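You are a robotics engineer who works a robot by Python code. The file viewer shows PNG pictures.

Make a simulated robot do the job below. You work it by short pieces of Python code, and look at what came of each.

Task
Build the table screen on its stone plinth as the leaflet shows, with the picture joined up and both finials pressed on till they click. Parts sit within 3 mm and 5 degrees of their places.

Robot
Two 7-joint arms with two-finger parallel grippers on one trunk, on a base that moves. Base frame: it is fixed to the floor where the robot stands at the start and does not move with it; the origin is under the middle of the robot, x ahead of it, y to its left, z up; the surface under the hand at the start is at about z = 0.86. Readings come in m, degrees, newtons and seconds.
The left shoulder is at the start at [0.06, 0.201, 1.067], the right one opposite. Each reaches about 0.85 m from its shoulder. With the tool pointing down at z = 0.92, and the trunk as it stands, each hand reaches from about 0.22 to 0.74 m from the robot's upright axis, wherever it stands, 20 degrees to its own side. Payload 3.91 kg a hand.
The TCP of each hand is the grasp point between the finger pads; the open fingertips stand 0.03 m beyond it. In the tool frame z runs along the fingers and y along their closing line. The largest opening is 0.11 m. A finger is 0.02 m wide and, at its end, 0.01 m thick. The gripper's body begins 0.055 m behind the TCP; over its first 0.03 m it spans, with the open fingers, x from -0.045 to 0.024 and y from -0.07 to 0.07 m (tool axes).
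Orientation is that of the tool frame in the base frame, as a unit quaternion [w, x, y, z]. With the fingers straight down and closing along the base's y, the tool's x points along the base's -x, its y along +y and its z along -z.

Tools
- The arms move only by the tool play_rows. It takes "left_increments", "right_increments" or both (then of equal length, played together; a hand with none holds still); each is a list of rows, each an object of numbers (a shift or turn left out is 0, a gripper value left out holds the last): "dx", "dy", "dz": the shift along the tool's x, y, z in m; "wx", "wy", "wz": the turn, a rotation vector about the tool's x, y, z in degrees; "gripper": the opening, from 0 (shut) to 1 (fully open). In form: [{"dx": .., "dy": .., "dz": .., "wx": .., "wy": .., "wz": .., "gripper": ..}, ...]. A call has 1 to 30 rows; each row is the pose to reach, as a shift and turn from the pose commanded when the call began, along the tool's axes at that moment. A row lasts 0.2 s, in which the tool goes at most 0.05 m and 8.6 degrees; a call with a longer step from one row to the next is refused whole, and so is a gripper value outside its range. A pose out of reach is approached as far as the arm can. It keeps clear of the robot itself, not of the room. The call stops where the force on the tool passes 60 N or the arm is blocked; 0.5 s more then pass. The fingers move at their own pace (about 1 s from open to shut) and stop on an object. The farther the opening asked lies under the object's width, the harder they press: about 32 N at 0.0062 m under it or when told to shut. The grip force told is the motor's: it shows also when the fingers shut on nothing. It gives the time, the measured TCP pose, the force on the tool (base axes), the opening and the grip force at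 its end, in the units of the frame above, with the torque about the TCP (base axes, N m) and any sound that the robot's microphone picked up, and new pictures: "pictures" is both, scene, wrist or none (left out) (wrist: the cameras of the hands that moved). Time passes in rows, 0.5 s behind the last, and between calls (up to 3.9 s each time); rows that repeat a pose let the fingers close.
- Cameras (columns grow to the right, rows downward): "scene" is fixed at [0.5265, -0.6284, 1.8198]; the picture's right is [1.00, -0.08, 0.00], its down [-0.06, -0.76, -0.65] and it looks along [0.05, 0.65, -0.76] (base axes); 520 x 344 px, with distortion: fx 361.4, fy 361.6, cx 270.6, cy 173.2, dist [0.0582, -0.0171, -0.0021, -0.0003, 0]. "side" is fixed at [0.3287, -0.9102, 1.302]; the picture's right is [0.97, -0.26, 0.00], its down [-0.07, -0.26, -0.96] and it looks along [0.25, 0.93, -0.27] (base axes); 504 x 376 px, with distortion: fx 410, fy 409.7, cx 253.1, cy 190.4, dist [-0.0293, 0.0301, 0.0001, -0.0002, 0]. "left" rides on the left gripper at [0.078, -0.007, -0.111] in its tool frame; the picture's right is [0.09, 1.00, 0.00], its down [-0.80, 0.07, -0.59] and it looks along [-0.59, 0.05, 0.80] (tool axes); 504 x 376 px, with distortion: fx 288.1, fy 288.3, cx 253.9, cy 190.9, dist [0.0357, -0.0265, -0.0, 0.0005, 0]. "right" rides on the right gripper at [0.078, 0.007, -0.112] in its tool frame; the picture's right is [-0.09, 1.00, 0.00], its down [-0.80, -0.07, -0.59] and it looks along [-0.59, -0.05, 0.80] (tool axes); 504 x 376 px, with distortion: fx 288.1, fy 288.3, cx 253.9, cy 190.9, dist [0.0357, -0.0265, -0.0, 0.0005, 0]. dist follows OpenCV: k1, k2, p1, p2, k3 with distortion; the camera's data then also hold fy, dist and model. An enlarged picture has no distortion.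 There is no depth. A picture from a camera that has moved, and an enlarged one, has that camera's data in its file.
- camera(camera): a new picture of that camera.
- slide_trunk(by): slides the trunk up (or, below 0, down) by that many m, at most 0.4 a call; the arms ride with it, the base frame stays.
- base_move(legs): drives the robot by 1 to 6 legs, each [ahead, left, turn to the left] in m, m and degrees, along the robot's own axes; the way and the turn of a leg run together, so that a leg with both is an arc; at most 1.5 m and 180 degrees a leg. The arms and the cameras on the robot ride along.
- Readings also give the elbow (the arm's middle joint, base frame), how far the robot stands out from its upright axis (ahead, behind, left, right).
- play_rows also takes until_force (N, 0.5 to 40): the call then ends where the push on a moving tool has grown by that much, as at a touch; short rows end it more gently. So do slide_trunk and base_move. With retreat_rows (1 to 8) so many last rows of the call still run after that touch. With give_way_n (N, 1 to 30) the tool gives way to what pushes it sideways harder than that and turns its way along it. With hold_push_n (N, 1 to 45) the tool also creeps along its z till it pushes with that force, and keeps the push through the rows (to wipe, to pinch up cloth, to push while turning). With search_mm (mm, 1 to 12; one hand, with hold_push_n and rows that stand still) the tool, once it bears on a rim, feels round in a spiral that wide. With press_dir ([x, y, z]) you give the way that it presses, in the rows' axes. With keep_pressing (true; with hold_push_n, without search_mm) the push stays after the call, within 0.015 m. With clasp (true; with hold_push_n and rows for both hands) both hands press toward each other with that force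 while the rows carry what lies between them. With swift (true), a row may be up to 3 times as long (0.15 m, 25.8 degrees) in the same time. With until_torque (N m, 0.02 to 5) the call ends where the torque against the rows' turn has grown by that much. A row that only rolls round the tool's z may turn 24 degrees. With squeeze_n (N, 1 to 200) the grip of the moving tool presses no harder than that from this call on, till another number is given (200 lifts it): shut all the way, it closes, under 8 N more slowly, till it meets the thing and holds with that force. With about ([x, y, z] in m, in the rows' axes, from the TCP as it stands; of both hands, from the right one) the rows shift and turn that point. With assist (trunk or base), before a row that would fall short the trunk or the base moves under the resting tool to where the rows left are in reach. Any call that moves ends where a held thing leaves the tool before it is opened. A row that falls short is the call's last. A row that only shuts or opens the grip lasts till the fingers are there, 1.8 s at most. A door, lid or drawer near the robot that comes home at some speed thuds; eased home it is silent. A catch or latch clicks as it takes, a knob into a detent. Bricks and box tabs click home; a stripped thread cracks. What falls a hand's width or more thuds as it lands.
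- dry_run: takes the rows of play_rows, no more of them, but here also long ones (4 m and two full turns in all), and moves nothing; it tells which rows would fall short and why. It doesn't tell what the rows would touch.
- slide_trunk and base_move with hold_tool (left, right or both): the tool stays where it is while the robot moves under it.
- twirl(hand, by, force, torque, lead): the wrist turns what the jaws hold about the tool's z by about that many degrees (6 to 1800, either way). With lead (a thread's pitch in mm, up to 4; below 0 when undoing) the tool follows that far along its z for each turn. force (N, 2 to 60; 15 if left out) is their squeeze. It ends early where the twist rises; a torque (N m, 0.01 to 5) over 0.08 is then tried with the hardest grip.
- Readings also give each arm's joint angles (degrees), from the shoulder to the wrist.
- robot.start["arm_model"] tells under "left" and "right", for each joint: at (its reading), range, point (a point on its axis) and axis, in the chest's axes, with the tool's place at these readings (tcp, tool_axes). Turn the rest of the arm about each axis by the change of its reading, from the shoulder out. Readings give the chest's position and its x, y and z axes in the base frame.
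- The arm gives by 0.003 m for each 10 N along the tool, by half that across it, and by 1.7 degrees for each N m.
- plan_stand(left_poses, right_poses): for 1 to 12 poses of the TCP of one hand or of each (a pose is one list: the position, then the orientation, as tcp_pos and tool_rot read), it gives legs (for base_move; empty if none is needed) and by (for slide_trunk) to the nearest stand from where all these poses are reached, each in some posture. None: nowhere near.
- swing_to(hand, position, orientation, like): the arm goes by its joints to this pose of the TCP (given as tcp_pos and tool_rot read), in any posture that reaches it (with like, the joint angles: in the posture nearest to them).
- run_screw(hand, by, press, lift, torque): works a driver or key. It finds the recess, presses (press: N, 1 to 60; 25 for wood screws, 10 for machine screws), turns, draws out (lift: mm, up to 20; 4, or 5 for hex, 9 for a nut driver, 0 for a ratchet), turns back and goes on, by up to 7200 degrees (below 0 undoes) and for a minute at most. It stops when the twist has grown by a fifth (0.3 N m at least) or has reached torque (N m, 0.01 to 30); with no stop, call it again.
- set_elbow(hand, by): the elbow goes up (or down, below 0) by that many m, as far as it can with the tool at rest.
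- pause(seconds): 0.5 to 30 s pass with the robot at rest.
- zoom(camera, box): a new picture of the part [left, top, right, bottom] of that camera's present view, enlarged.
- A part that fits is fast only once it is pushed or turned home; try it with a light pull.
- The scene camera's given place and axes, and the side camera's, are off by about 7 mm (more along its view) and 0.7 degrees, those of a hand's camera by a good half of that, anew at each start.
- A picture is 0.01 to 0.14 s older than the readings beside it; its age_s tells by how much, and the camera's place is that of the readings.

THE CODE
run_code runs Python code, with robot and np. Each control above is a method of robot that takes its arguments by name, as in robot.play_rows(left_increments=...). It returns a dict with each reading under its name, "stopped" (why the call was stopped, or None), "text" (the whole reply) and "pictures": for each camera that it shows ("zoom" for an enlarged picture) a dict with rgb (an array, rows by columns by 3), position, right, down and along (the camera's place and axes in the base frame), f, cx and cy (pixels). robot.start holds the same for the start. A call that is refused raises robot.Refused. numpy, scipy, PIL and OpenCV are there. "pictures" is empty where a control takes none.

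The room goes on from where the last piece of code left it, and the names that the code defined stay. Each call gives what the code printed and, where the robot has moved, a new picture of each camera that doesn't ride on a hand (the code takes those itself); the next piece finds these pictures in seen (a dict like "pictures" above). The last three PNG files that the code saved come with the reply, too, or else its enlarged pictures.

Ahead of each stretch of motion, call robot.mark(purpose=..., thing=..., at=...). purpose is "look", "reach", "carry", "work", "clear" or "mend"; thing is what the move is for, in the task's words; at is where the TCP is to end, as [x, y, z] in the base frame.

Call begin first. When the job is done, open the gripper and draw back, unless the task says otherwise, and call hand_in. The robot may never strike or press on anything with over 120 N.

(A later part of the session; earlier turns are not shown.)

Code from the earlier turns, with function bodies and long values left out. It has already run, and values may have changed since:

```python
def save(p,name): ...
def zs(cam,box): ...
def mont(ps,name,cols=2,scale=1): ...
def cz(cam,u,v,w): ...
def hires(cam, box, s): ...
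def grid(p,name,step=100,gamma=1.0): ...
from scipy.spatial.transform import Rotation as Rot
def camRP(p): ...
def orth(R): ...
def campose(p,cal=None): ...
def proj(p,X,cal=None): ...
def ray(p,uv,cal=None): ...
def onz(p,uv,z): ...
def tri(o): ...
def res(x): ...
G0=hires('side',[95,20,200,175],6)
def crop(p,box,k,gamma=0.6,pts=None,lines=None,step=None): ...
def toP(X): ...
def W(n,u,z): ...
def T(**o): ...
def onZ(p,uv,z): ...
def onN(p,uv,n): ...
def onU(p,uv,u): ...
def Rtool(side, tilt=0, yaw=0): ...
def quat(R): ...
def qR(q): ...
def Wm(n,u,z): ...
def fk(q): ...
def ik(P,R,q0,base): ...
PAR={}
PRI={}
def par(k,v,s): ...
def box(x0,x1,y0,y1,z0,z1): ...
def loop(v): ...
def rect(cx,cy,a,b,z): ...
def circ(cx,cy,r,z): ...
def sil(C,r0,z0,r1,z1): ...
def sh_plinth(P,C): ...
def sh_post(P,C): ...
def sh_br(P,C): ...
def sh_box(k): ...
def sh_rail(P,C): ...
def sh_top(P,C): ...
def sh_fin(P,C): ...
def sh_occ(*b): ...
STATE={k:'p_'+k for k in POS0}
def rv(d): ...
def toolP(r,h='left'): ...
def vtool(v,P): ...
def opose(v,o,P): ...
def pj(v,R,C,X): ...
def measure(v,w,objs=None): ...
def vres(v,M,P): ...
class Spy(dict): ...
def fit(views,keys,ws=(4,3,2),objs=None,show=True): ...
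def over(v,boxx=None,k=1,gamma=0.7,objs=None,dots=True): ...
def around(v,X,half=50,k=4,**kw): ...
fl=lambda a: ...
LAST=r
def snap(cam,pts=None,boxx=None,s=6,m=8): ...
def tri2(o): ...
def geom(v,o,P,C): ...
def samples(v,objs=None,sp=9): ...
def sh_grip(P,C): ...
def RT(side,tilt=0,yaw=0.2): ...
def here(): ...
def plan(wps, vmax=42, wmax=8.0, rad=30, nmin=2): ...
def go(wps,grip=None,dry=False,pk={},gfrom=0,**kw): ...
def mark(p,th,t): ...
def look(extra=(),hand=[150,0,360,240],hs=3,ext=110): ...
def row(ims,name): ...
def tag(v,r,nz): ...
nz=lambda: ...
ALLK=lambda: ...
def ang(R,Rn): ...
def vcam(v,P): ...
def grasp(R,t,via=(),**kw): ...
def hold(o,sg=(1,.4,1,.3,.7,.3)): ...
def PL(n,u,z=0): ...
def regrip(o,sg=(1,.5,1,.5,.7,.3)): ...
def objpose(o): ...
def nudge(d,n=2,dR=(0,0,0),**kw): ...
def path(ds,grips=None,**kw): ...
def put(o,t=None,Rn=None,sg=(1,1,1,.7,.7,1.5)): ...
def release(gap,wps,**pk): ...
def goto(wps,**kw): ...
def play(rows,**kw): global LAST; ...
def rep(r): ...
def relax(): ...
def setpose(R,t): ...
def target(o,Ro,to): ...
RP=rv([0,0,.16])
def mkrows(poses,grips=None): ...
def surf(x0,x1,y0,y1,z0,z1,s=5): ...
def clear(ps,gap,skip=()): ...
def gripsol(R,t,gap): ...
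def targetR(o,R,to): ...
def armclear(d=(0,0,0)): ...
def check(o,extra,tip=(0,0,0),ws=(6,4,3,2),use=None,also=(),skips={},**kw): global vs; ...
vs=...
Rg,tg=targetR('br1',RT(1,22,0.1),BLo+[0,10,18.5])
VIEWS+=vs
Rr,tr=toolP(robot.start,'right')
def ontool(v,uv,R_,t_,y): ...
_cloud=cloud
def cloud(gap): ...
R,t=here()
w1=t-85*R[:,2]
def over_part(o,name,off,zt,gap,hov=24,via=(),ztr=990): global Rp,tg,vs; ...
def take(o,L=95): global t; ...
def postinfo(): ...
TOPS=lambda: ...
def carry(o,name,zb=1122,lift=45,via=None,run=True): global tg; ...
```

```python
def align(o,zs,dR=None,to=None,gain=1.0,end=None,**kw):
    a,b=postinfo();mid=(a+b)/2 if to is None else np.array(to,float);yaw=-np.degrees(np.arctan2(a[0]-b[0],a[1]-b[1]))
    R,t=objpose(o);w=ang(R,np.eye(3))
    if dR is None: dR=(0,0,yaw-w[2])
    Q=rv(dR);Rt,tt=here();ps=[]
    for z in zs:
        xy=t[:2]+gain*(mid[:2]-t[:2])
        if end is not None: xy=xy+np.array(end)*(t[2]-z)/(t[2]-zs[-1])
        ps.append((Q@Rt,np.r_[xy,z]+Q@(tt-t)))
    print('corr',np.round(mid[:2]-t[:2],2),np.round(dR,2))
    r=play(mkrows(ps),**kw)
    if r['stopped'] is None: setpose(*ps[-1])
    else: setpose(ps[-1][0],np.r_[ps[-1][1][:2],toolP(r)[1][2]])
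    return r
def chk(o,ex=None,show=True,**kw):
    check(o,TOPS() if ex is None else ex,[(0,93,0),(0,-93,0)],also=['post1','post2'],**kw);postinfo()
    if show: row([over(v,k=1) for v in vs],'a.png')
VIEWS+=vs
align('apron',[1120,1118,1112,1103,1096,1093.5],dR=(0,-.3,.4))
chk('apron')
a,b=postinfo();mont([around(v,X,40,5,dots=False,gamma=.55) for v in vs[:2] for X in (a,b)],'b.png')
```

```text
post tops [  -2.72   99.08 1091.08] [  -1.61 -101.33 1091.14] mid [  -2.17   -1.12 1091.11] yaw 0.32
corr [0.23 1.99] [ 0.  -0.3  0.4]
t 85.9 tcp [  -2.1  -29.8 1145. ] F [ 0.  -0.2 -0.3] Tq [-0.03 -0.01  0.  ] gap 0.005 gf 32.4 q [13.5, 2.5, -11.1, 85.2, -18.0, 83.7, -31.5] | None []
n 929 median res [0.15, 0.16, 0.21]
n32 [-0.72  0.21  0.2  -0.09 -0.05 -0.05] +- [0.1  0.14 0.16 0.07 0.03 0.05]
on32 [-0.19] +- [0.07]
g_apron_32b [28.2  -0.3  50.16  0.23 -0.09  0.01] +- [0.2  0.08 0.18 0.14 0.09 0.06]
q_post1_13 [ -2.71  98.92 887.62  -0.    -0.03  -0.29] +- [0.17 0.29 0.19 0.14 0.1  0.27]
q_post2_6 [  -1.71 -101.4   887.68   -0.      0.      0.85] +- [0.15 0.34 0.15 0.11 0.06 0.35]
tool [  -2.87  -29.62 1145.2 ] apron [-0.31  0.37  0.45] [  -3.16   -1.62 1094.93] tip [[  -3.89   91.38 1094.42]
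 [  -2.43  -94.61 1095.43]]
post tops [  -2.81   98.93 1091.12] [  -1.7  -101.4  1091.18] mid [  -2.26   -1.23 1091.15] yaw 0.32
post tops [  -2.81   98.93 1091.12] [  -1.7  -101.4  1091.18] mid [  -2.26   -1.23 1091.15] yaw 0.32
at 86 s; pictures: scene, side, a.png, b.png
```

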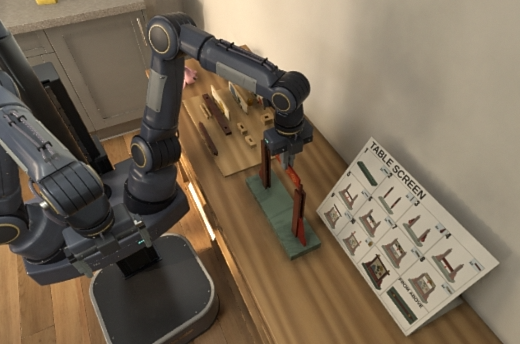

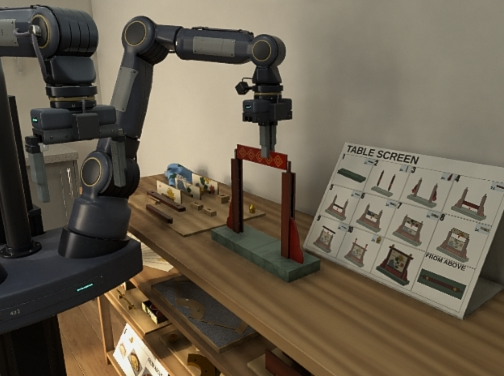

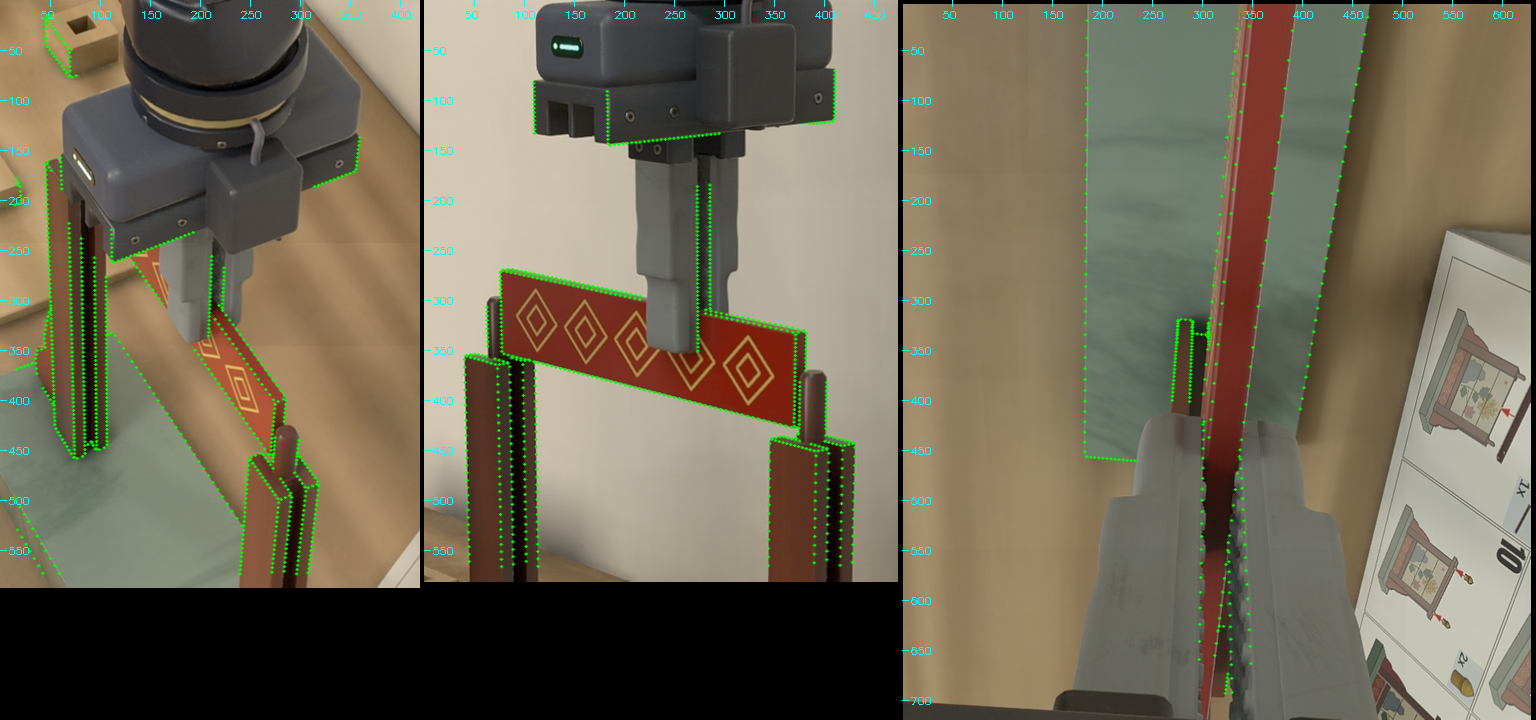

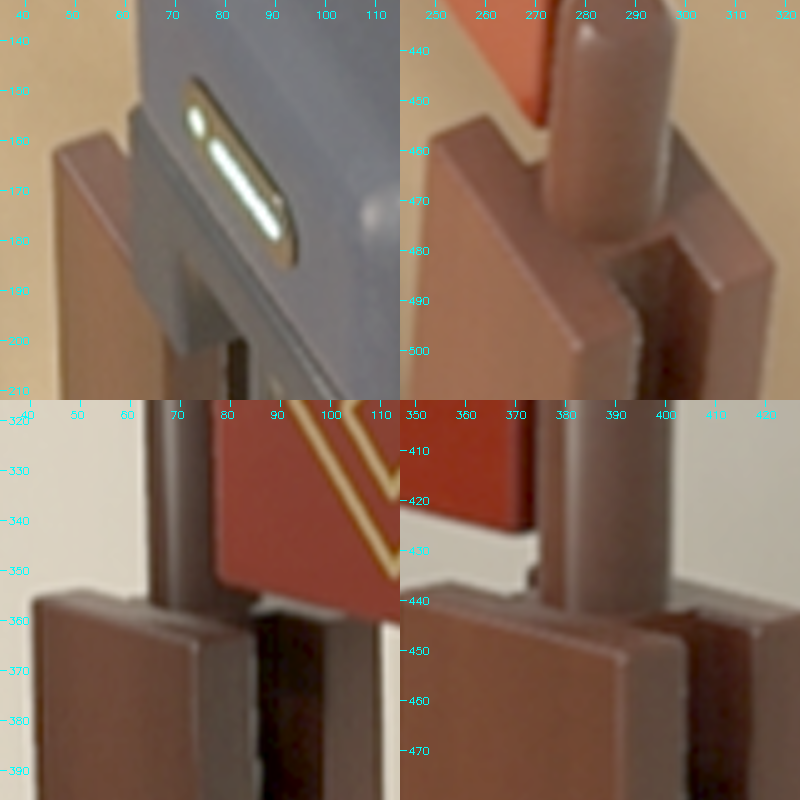

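```python
align('apron',[1094.5,1093.5,1092.3,1091,1089.5,1087,1083,1078],dR=(0.1,0,-.1),until_force=3)
chk('apron');armclear()
```

```text
post tops [  -2.81   98.93 1091.12] [  -1.7  -101.4  1091.18] mid [  -2.26   -1.23 1091.15] yaw 0.32
corr [0.9  0.38] [ 0.1  0.  -0.1]
t 87.9 tcp [  -1.6  -27.8 1129.1] F [-0.7  0.2 -0.4] Tq [-0.04 -0.01  0.06] gap 0.005 gf 32.2 q [14.1, 2.9, -11.7, 87.4, -17.8, 80.9, -31.8] | None []
n 859 median res [0.14, 0.17, 0.24]
n33 [ 0.57 -1.53  0.44 -0.08  0.03  0.01] +- [0.11 0.16 0.18 0.09 0.03 0.06]
on33 [-0.18] +- [0.08]
g_apron_33b [28.16 -0.3  50.22  0.21  0.    0.02] +- [0.25 0.08 0.2  0.14 0.11 0.07]
q_post1_13 [ -2.74  98.9  887.66   0.09   0.02  -0.29] +- [0.17 0.3  0.2  0.15 0.11 0.29]
q_post2_6 [  -1.68 -101.46  887.81    0.02    0.25    0.81] +- [0.16 0.35 0.17 0.12 0.07 0.37]
tool [  -1.05  -29.31 1129.54] apron [-0.21  0.43  0.5 ] [  -1.43   -1.33 1079.21] tip [[  -2.23   91.66 1078.87]
 [  -0.62  -94.33 1079.55]]
post tops [  -2.68   98.56 1091.16] [  -0.79 -101.52 1091.31] mid [  -1.74   -1.48 1091.23] yaw 0.54
pin -100 to forearm axis 229.2 s 1.0
pin 100 to forearm axis 241.2 s 0.77
[-168.5632  231.9674 1383.    ] [  -1.7424  -28.5589 1334.5377]
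at 88 s; pictures: scene, side, a.png
```

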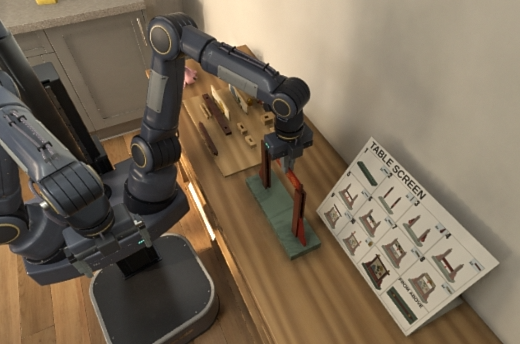

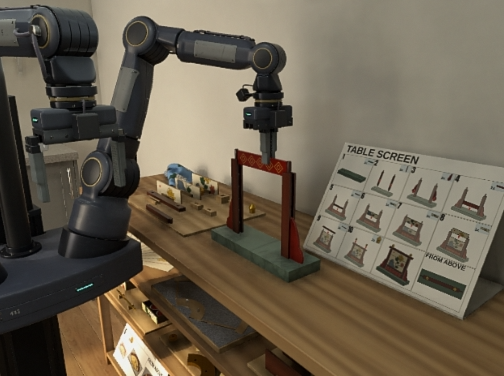

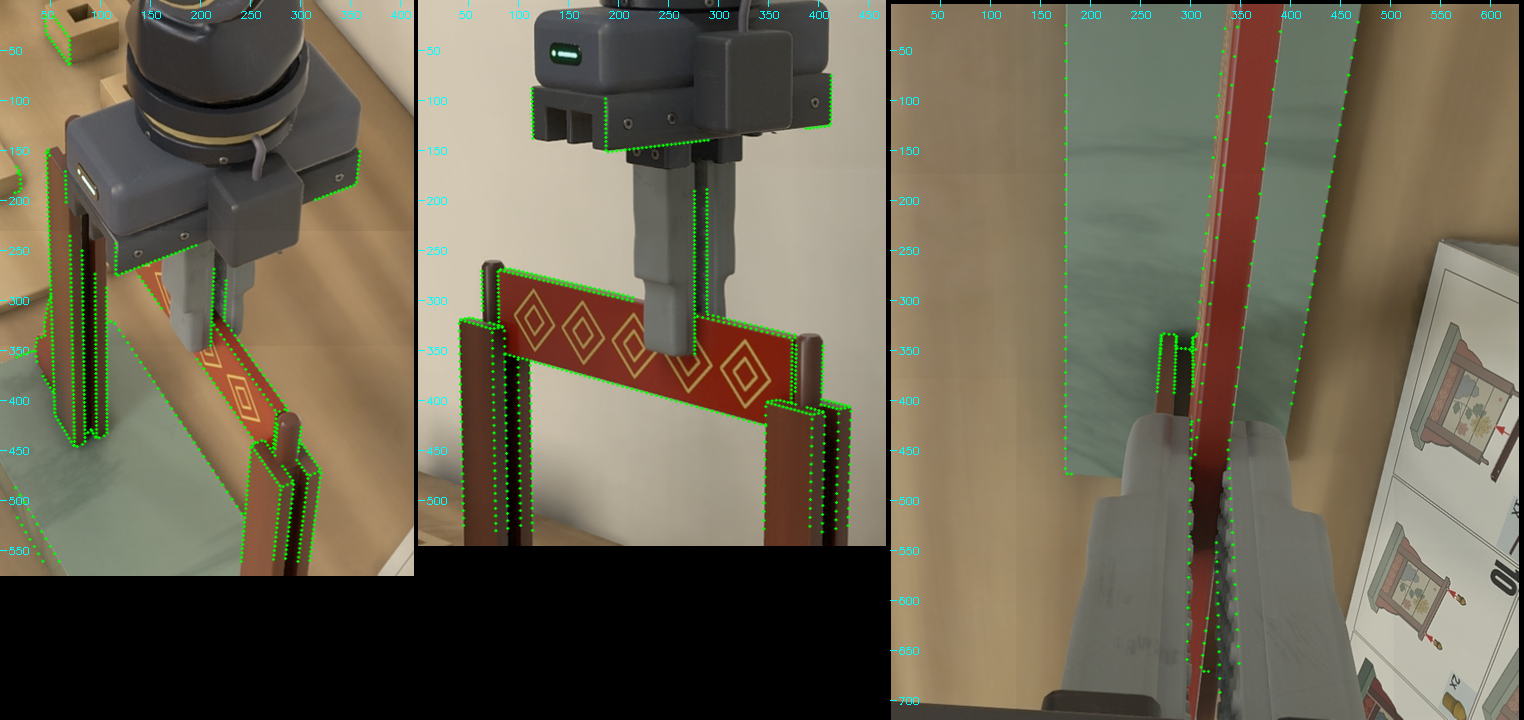

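```python
MID=np.array([-2.2,-1.2])
align('apron',[1076,1068]+list(np.linspace(1055,925,9)),dR=(0.1,-.1,-.2),to=MID,until_force=8)
FULL=lambda:[PL(0,115,0),PL(0,115,260),PL(0,-115,0),PL(0,-115,260)]
chk('apron',FULL());armclear();armclear((0,0,-38));clear([(here()[0],here()[1]-[0,0,38])],5)
```

```text
post tops [  -2.68   98.56 1091.16] [  -0.79 -101.52 1091.31] mid [  -1.74   -1.48 1091.23] yaw 0.54
corr [-0.77  0.13] [ 0.1 -0.1 -0.2]
t 94.5 tcp [ -2.3 -27.7 974.1] F [-1.1  0.5  0.6] Tq [-0.01  0.01  0.02] gap 0.005 gf 32.2 q [19.7, 13.2, -15.1, 103.6, -17.1, 53.3, -33.0] | None []
n 1179 median res [0.2, 0.16, 0.14]
n34 [-0.47 -1.14  0.2  -0.    0.02  0.04] +- [0.11 0.19 0.18 0.12 0.06 0.06]
on34 [-0.19] +- [0.09]
g_apron_34b [28.17 -0.15 50.09  0.09 -0.03 -0.13] +- [1.   0.1  0.21 0.16 0.18 0.07]
q_post1_13 [ -2.67  98.97 887.6   -0.05  -0.02  -0.12] +- [0.23 0.34 0.22 0.22 0.15 0.31]
q_post2_6 [  -1.72 -101.15  887.44   -0.29    0.07    1.52] +- [0.21 0.26 0.16 0.1  0.08 0.24]
tool [ -2.81 -28.83 974.3 ] apron [0.38 0.12 0.18] [ -2.65  -0.31 924.42] tip [[ -2.93  92.69 925.03]
 [ -2.36 -93.31 923.8 ]]
post tops [  -2.74   99.14 1091.1 ] [  -1.49 -100.12 1090.93] mid [  -2.11   -0.49 1091.02] yaw 0.36
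pin -100 to forearm axis 94.3 s 1.0
pin 100 to forearm axis 134.8 s 0.85
[-140.7408  180.6453 1368.4   ] [  -4.1992  -30.3009 1179.2918]
pin -100 to forearm axis 75.0 s 1.0
pin 100 to forearm axis 112.7 s 0.79
[-140.7408  180.6453 1349.4   ] [  -4.1992  -30.3009 1141.2918]
clearance {('plinth', 'fing'): (19.0, 0), ('post1', 'cam'): (14.1, 0), ('post2', 'body'): (12.7, 0), ('post2', 'wrist'): (8.9, 0)}
at 95 s; pictures: scene, side, a.png
```

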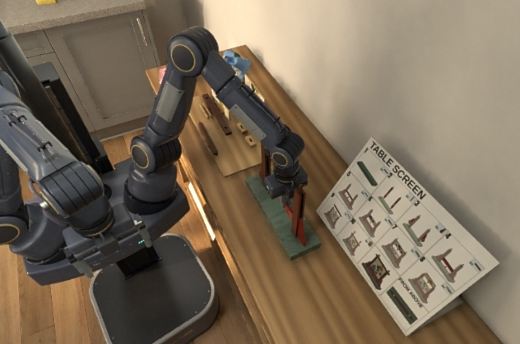

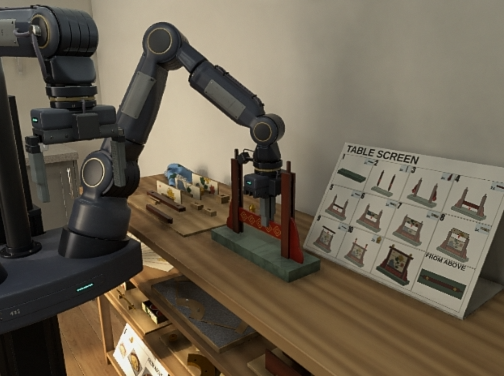

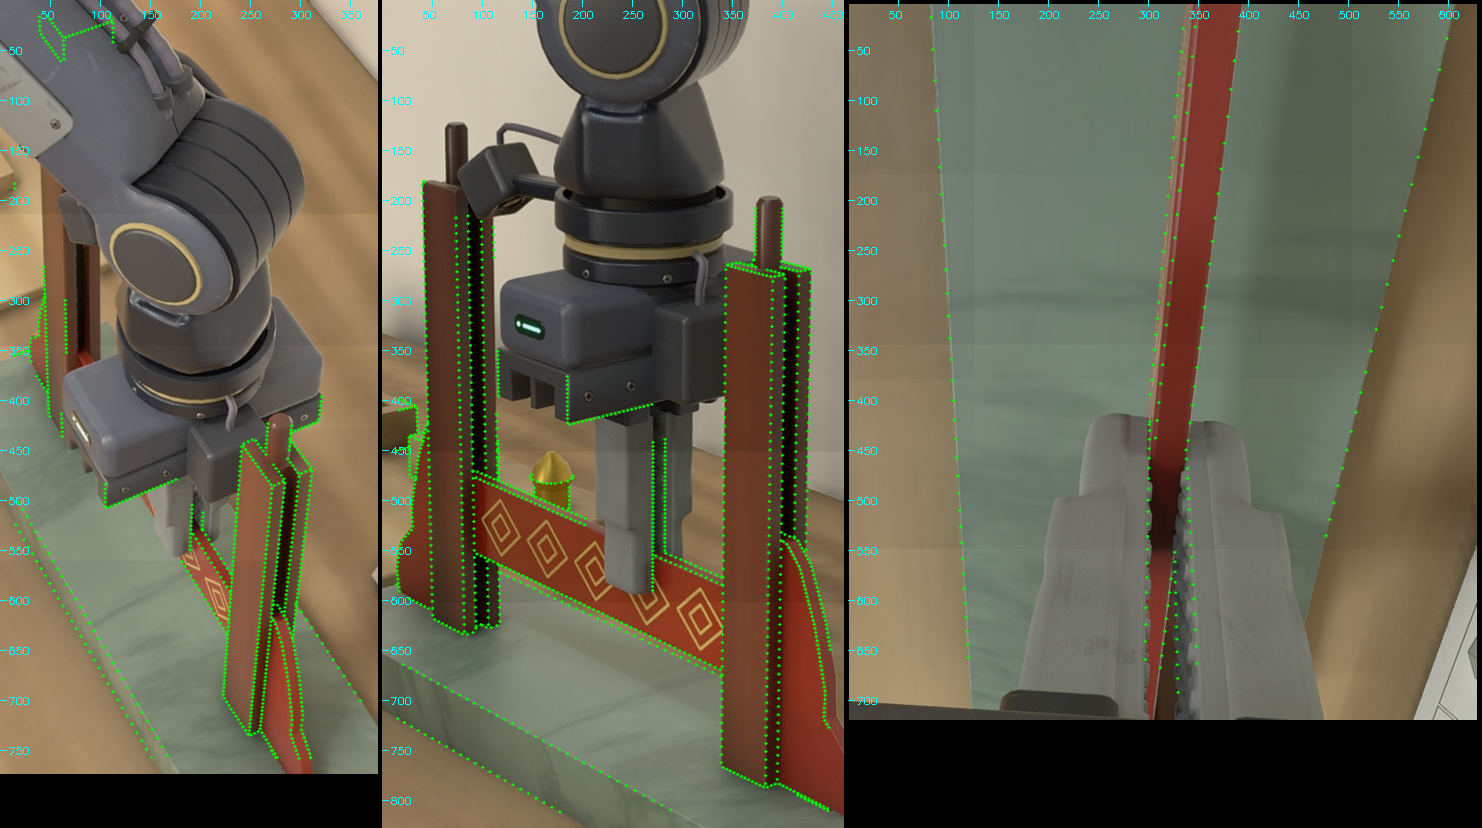

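```python
align('apron',[921,914,905,897,891,888.5,887,886,885,884],dR=(-.25,0,0.05),to=MID,until_force=6)
chk('apron',FULL())
```

```text
post tops [  -2.74   99.14 1091.1 ] [  -1.49 -100.12 1090.93] mid [  -2.11   -0.49 1091.02] yaw 0.36
corr [ 0.45 -0.89] [-0.25  0.    0.05]
t 97.5 tcp [ -1.4 -28.7 937.7] F [-1.1 -0.1  0.5] Tq [0.12 0.02 0.05] gap 0.005 gf 31.5 q [21.6, 17.3, -15.5, 105.5, -16.5, 46.5, -33.7] | stopped in row 10 (left hand): the force on the tool changed by as much as was asked; the commanded pose now lies on the row's line, as far along as the tool got []
n 1101 median res [0.19, 0.19, 0.09]
n35 [-0.39 -0.53  0.3  -0.07  0.04 -0.09] +- [0.09 0.17 0.14 0.12 0.07 0.07]
on35 [-0.18] +- [0.08]
g_apron_35b [28.17 -0.46 50.31  0.82 -0.1  -0.08] +- [1.   0.05 0.23 0.1  0.22 0.07]
q_post1_13 [ -2.45  98.88 887.63  -0.03   0.01   0.51] +- [0.23 0.35 0.19 0.21 0.15 0.35]
q_post2_6 [  -1.54 -101.57  887.57   -0.09   -0.02    0.3 ] +- [0.21 0.25 0.14 0.1  0.08 0.24]
tool [ -1.77 -29.27 938.  ] apron [-0.12  0.77  0.25] [ -1.9   -1.12 887.68] tip [[ -2.31  91.88 887.49]
 [ -1.49 -94.11 887.87]]
post tops [  -2.42   99.   1091.13] [  -1.6  -101.25 1091.07] mid [  -2.01   -1.12 1091.1 ] yaw 0.23
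at 98 s; pictures: scene, side, a.png
```

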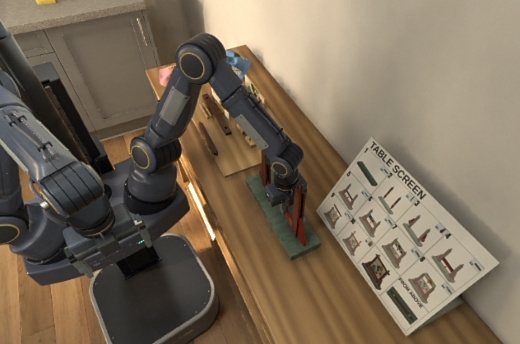

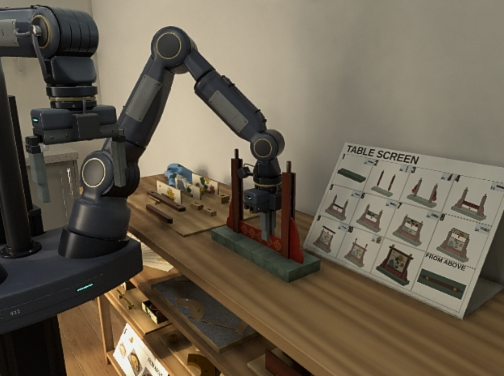

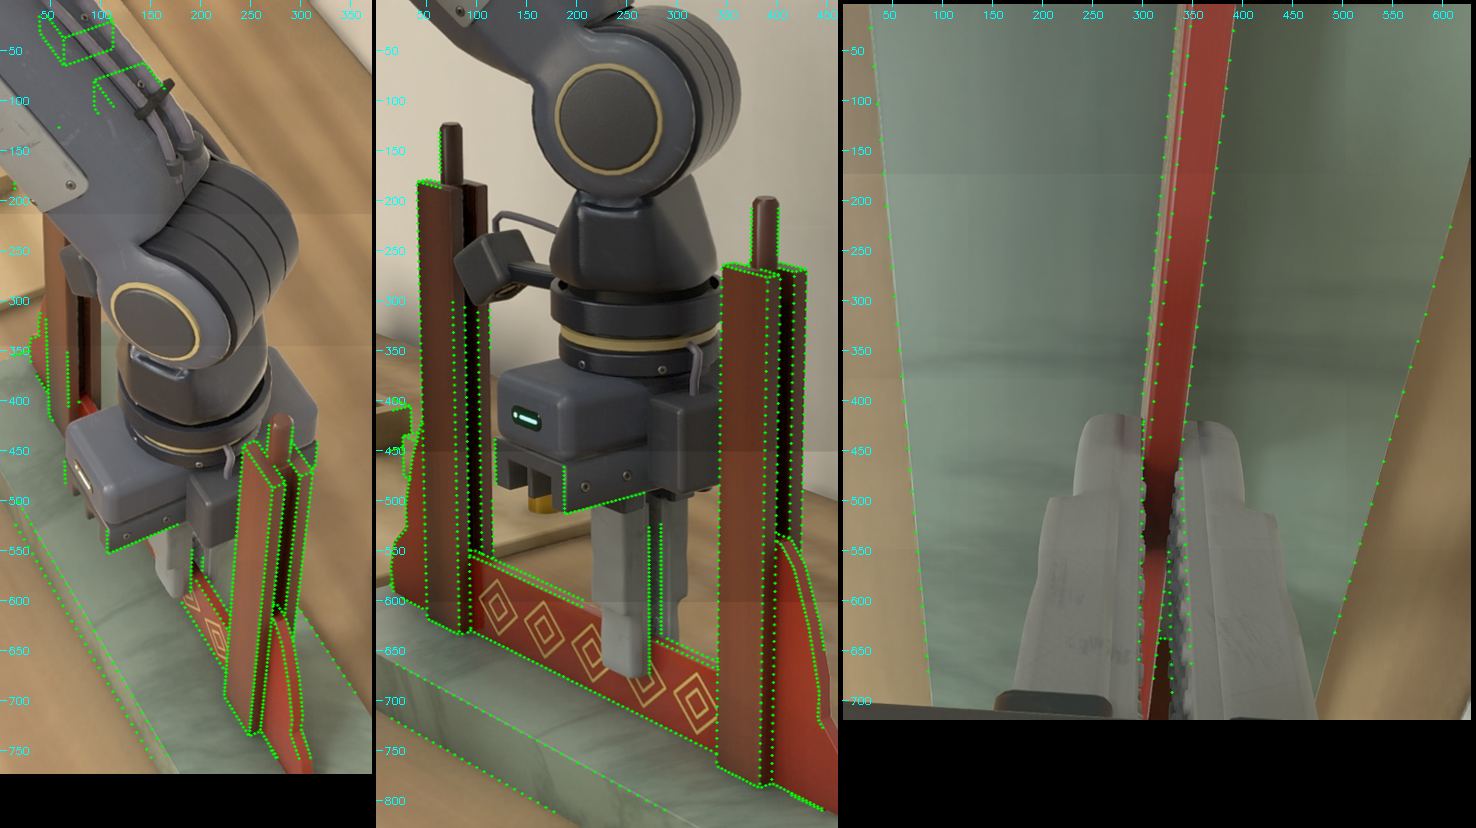

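```python
put('apron');relax();R,t=here()
w1=np.array([-100,t[1],t[2]+60])
print(clear(plan([(R,t+[0,0,55]),(R,w1)],rad=25),34))
mark('clear','apron',w1)
release(34,[(R,t+[0,0,55]),(R,w1)],rad=25,vmax=30)
over_part('rail','lower rail',-28,901,34,hov=22,ztr=985)
```

```text
clearance {('post1', 'cam'): (13.2, 2), ('post2', 'body'): (14.6, 1), ('post2', 'wrist'): (14.3, 0), ('apron', 'fing'): (14.1, 0)}
13.2
t 100.4 tcp [-100.9  -28.3  996.1] F [-0.2 -0.3  0.9] Tq [0.02 0.01 0.02] gap 0.0341 gf 0.0 q [8.5, 5.0, -9.9, 115.6, -23.0, 54.9, -13.6] | None []
clearance {('rail', 'fing'): (9.4, 13)}
14 every row is in reach
t 104.3 tcp [-93.4 379.4 920.5] F [-0.9 -0.1 -0.3] Tq [-0.03 -0.02 -0.01] gap 0.0341 gf 0.1 q [20.7, -49.9, -71.8, 135.0, -59.5, 55.2, -69.3] | None []
n 549 median res [0.24, 0.17, 0.37]
n37 [ 0.11 -0.23  0.29 -0.12 -0.02  0.13] +- [0.06 0.16 0.18 0.15 0.08 0.04]
on37 [-0.16] +- [0.07]
[-93.2641 379.1623 920.7924] [-95.551  379.0785 922.9999] [ 0.01 -0.21  0.22]
at 104 s; pictures: scene, side, a.png
```

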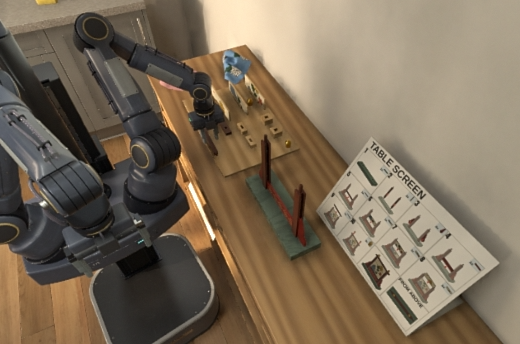

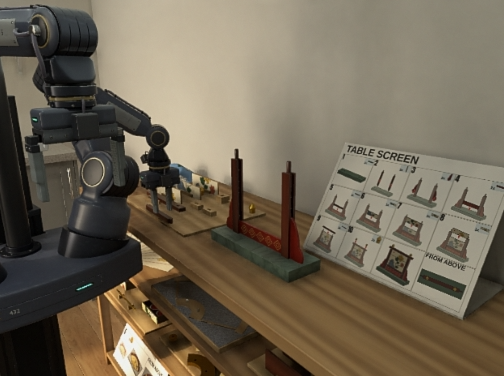

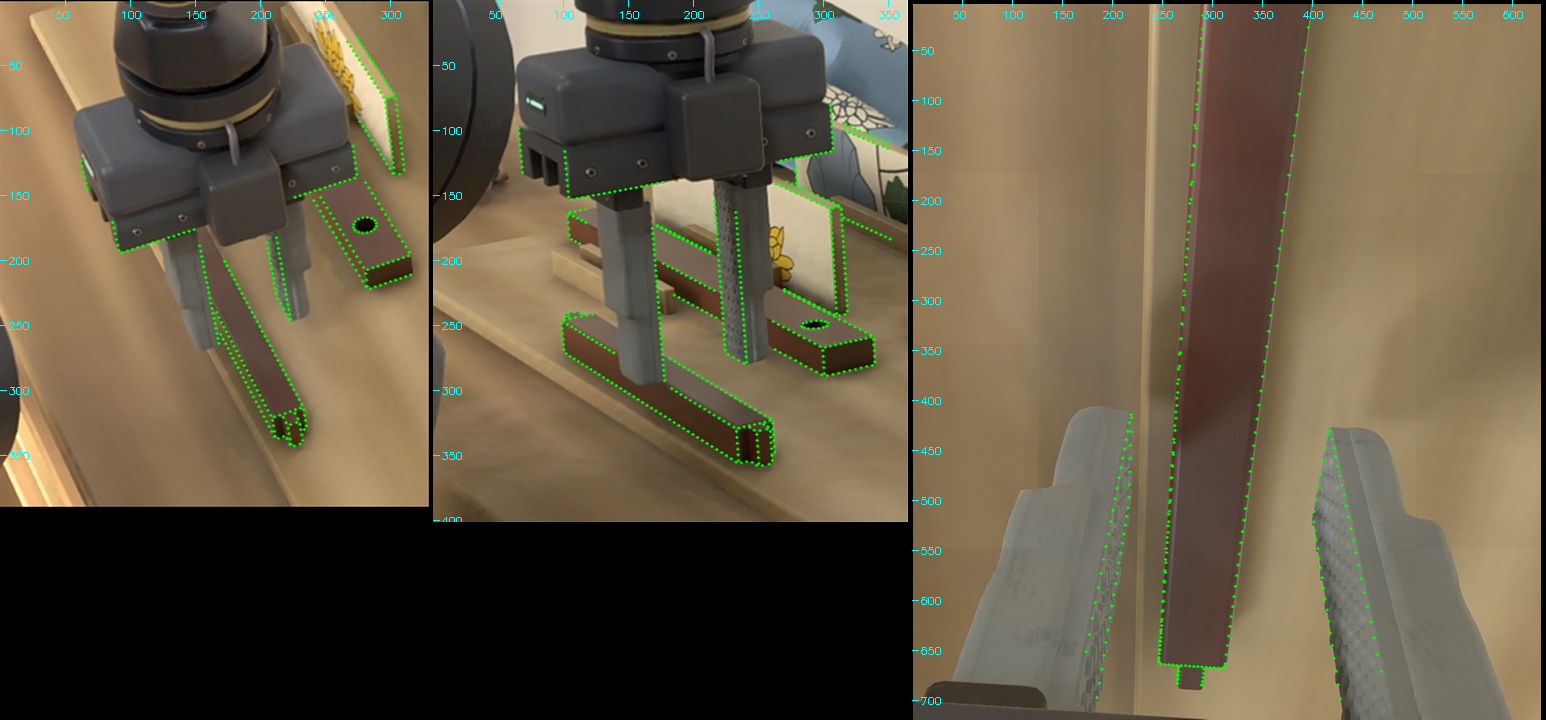

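```python
tg[2]=900
take('rail');carry('rail','lower rail',lift=40,via=(-20,270,1170))
```

```text
t 106.0 tcp [-96.5 379.3 901.3] F [0.7 0.5 0.7] Tq [ 0.01 -0.03  0.  ] gap 0.0149 gf 31.8 q [17.9, -49.5, -77.7, 136.3, -63.8, 51.2, -67.1] | None []
g_rail_38 [28.      0.0001 30.8051  0.      0.      0.    ]
n 437 median res [0.18, 0.21, 0.17]
n38 [-1.36  0.19 -0.83 -0.17 -0.   -0.08] +- [0.14 0.34 0.22 0.17 0.1  0.11]
on38 [-0.11] +- [0.07]
g_rail_38b [27.23  0.01 30.8   0.29  0.24  0.39] +- [0.49 0.07 0.32 0.3  0.22 0.06]
tool [-97.81 379.46 900.47] rail [ 0.13  0.19 -0.88] [-97.52 406.63 869.63] tip [-97.52 406.63 869.63]
grasp angle [-0.2345 -0.289   0.3872]
clearance {}
20 every row is in reach
t 110.5 tcp [  -0.7  -28.8 1155.9] F [ 0.4  0.  -1.4] Tq [ 0.03  0.04 -0.02] gap 0.0149 gf 32.1 q [18.6, 2.3, -5.6, 83.5, -18.0, 85.7, -32.3] | None []
n 1000 median res [0.18, 0.21, 0.18]
n39 [-0.46  0.79 -1.13  0.09  0.18 -0.06] +- [0.1  0.18 0.16 0.12 0.02 0.06]
on39 [-0.17] +- [0.07]
g_rail_39b [27.55 -0.02 31.07  0.2   0.18  0.19] +- [0.26 0.05 0.19 0.25 0.14 0.05]
q_post1_13 [ -2.41  98.89 887.6   -0.03   0.01   0.42] +- [0.18 0.33 0.17 0.13 0.09 0.27]
q_post2_6 [  -0.24 -100.96  887.6     0.13   -0.37   -0.63] +- [0.14 0.37 0.15 0.12 0.07 0.32]
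tool [  -1.2   -27.99 1154.77] rail [ 0.07  0.25 -0.25] [  -1.22   -0.51 1123.64] tip [[  -0.82   92.49 1123.76]
 [  -1.63  -93.5  1123.53]]
post tops [  -2.38   99.01 1091.1 ] [  -1.55 -101.43 1091.1 ] mid [  -1.97   -1.21 1091.1 ] yaw 0.24
pin -100 to forearm axis 253.6 s 1.0
pin 100 to forearm axis 258.2 s 0.71
[-166.374   237.2303 1382.1   ] [  -1.0094  -27.6205 1359.7649]
at 110 s; pictures: scene, side, a.png
```

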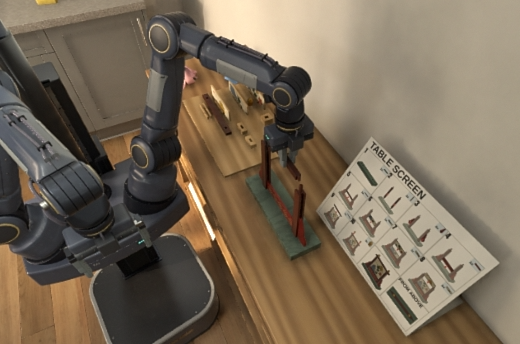

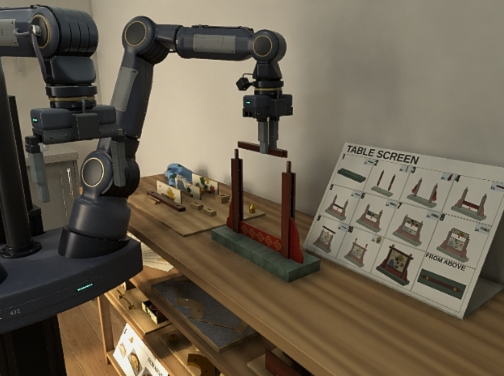

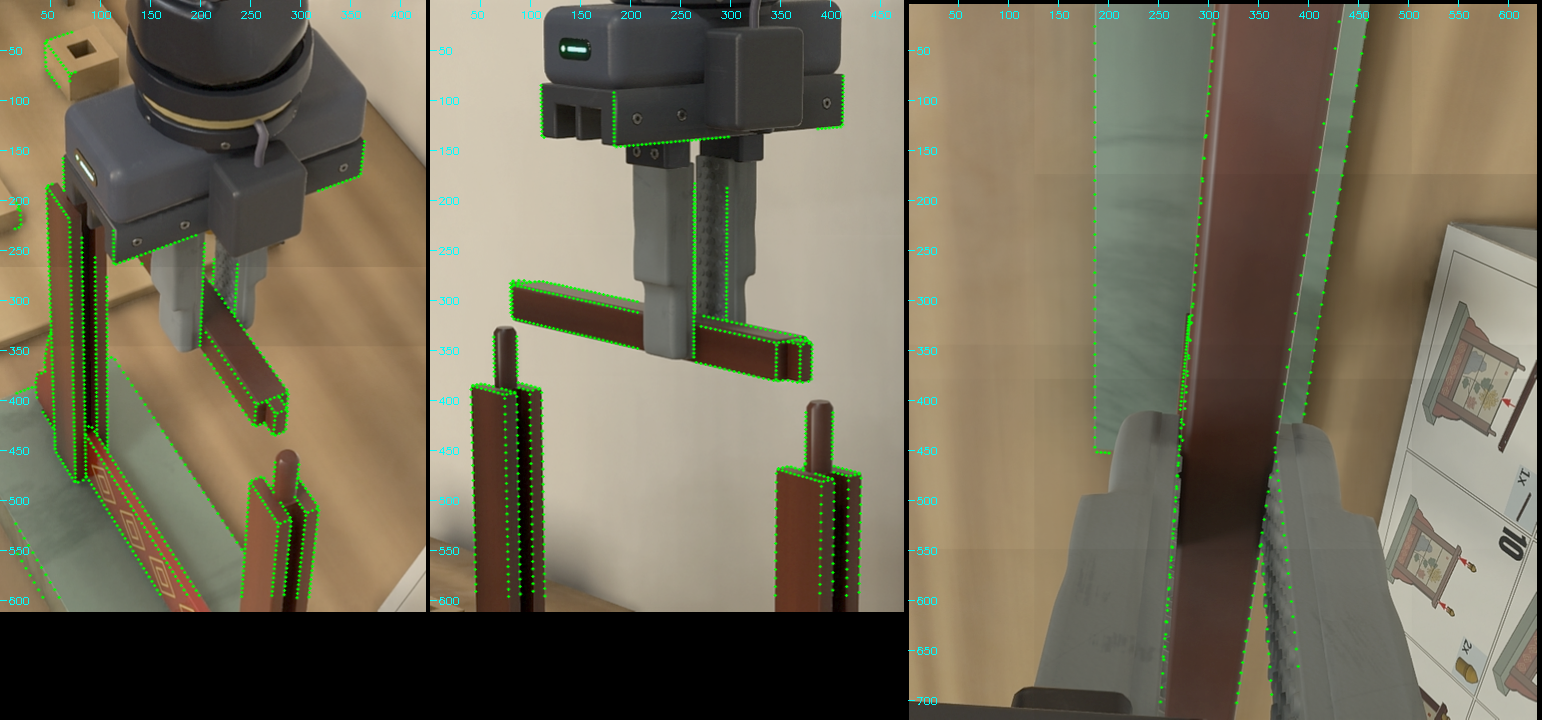

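```python
PAR[STATE['post2']][:]=[-1.6,-101.4,887.6,0,0,.5]
def chk(o,ex=None,show=True,**kw):
    check(o,TOPS() if ex is None else ex,[(0,93,0),(0,-93,0)],also=['post1','post2'],skips={2:['post1','post2','br1','br2']+[k for k in STATE if STATE[k][0]=='q']},**kw);postinfo()
    if show: row([over(v,k=1) for v in vs],'a.png')
align('rail',[1122,1118,1112,1103,1096,1093.0])
chk('rail')
```

```text
post tops [  -2.38   99.01 1091.1 ] [  -1.6 -101.4 1091.1] mid [  -1.99   -1.19 1091.1 ] yaw 0.22
corr [-0.77 -0.69] [0.   0.   0.47]
t 112.7 tcp [  -2.8  -29.7 1124.4] F [-0.3  0.3  0.4] Tq [ 0.01 -0.01 -0.02] gap 0.0148 gf 31.7 q [19.3, 3.0, -6.4, 88.0, -17.8, 80.3, -31.4] | None []
n 905 median res [0.19, 0.19, 0.12]
n40 [ 0.16 -0.05  0.15  0.06 -0.02  0.02] +- [0.12 0.19 0.2  0.12 0.03 0.06]
on40 [-0.15] +- [0.07]
g_rail_40b [27.34 -0.03 31.   -0.09  0.07  0.11] +- [0.3  0.05 0.22 0.25 0.14 0.06]
q_post1_13 [ -2.44  98.89 887.6   -0.01  -0.     0.38] +- [0.18 0.34 0.21 0.16 0.11 0.29]
q_post2_6 [  -1.67 -101.56  887.7     0.02    0.     -0.29] +- [0.35 0.4  0.15 0.13 0.11 0.37]
tool [  -2.67  -29.7  1124.55] rail [-0.09  0.02  0.42] [  -3.01   -2.45 1093.47] tip [[  -3.69   90.55 1093.33]
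 [  -2.33  -95.45 1093.62]]
post tops [  -2.45   98.91 1091.1 ] [  -1.67 -101.65 1091.2 ] mid [  -2.06   -1.37 1091.15] yaw 0.22
at 113 s; pictures: scene, side, a.png
```

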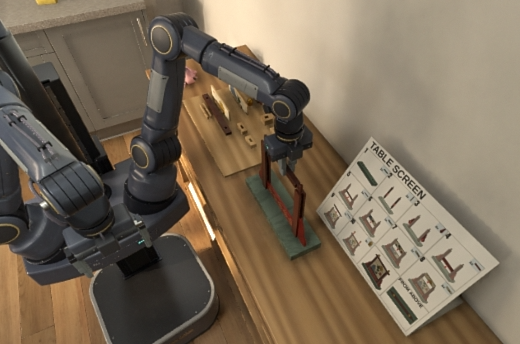

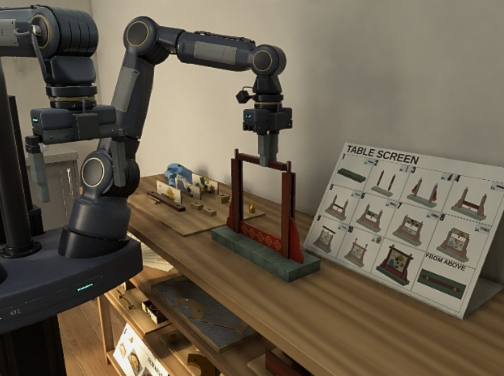

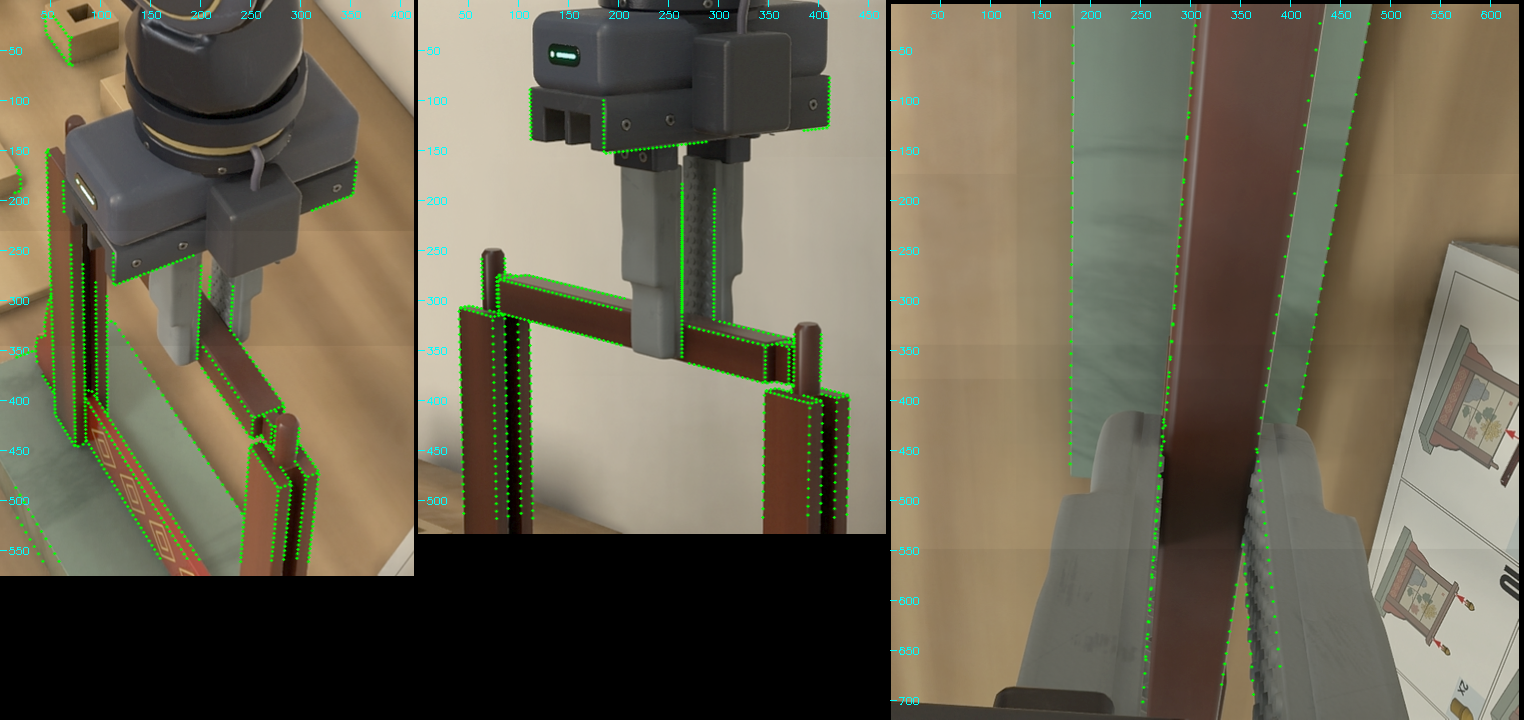

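```python
R,t=objpose('rail')
align('rail',[1093.2,1092.7,1092,1091,1089.5,1087,1083,1078],dR=(0,0,-.28),to=t[:2]+[0.35,1.1],until_force=3)
chk('rail')
```

```text
post tops [  -2.45   98.91 1091.1 ] [  -1.67 -101.65 1091.2 ] mid [  -2.06   -1.37 1091.15] yaw 0.22
corr [0.35 1.1 ] [ 0.    0.   -0.28]
t 114.6 tcp [  -2.2  -28.4 1108.8] F [-0.1  0.  -0.3] Tq [-0.02 -0.   -0.02] gap 0.0148 gf 32.1 q [19.7, 3.3, -6.8, 90.4, -17.8, 77.5, -31.5] | None []
n 876 median res [0.17, 0.2, 0.13]
n41 [-1.22 -0.1   0.02  0.05 -0.04 -0.04] +- [0.13 0.2  0.23 0.12 0.03 0.06]
on41 [-0.13] +- [0.07]
g_rail_41b [27.43 -0.09 30.33 -0.04  0.1   0.18] +- [0.42 0.05 0.25 0.24 0.15 0.06]
q_post1_13 [ -2.58  98.91 887.6   -0.04  -0.31   0.29] +- [0.18 0.34 0.19 0.14 0.1  0.3 ]
q_post2_6 [  -1.9  -101.54  887.65   -0.     -0.29   -0.13] +- [0.36 0.4  0.15 0.13 0.11 0.39]
tool [  -3.42  -28.5  1108.82] rail [-0.08  0.05  0.29] [  -3.79   -1.16 1078.41] tip [[  -4.26   91.84 1078.29]
 [  -3.31  -94.16 1078.54]]
post tops [  -3.7    99.05 1091.1 ] [  -2.93 -101.53 1091.15] mid [  -3.31   -1.24 1091.13] yaw 0.22
at 115 s; pictures: scene, side, a.png
```

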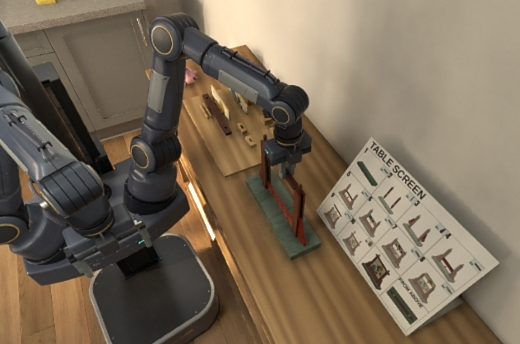

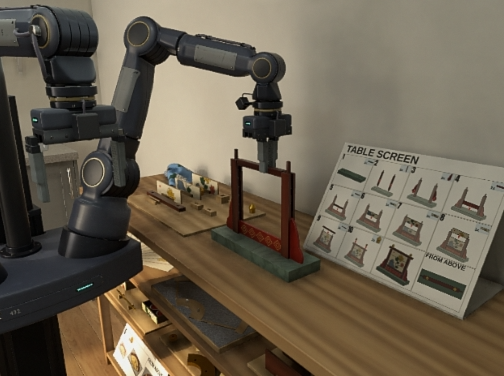

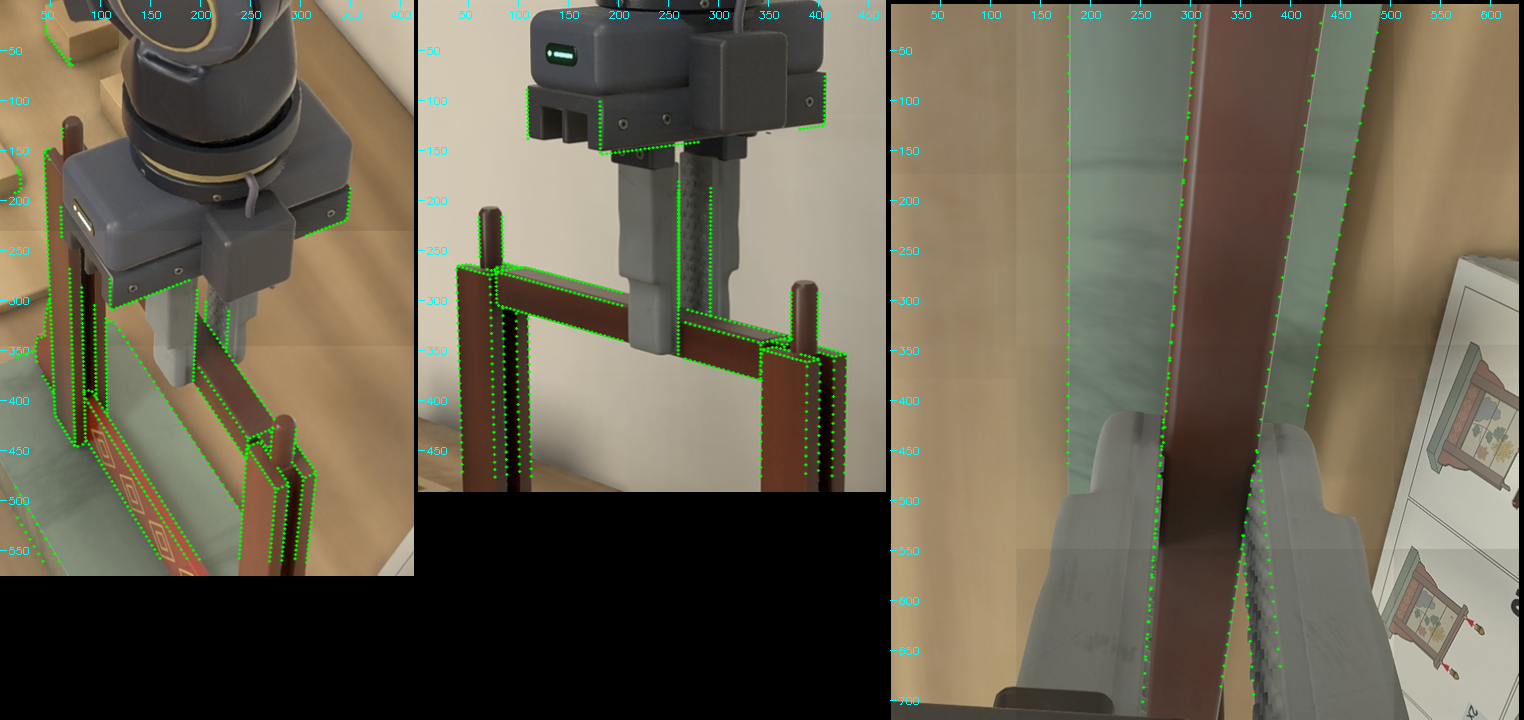

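```python
def slide(o,zend,dR=(0,0,0),gain=.8):
    z0=objpose(o)[1][2];n=max(1,int((z0-10-zend-10)/16))
    zs=[z0-3]+list(np.linspace(z0-10,zend+10,n+1))+[zend+4,zend+1.5,zend,zend-1,zend-2,zend-3]
    align(o,zs,dR=dR,to=MID,gain=gain,until_force=7);chk(o,FULL())
slide('rail',923.5)
```

```text
post tops [  -3.7    99.05 1091.1 ] [  -2.93 -101.53 1091.15] mid [  -3.31   -1.24 1091.13] yaw 0.22
corr [ 1.59 -0.04] [0 0 0]
t 122.2 tcp [ -1.  -28.3 955.9] F [-0.5  0.2  1.8] Tq [ 0.06 -0.02 -0.04] gap 0.0148 gf 31.7 q [25.1, 15.1, -10.6, 104.5, -17.7, 50.3, -32.4] | stopped in row 16 (left hand): the force on the tool changed by as much as was asked; the commanded pose now lies on the row's line, as far along as the tool got []
n 1200 median res [0.24, 0.16, 0.32]
n42 [-0.66 -0.14 -0.41  0.08 -0.06 -0.01] +- [0.1  0.23 0.15 0.13 0.07 0.07]
on42 [-0.67] +- [0.09]
g_rail_42b [27.42 -0.11 31.15  0.25 -0.   -0.1 ] +- [0.51 0.05 0.2  0.24 0.19 0.07]
q_post1_13 [ -2.7   98.77 887.68   0.12   0.04   0.49] +- [0.23 0.35 0.2  0.22 0.16 0.33]
q_post2_6 [  -1.64 -101.4   887.58   -0.08    0.1     0.4 ] +- [0.21 0.26 0.14 0.09 0.08 0.24]
tool [ -1.62 -28.41 955.49] rail [0.1  0.35 0.59] [ -2.02  -0.94 924.4 ] tip [[ -2.98  92.06 924.57]
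 [ -1.05 -93.93 924.23]]
post tops [  -2.58   98.35 1091.18] [  -1.27 -101.1  1091.08] mid [  -1.92   -1.38 1091.13] yaw 0.38
at 122 s; pictures: scene, side, a.png
```

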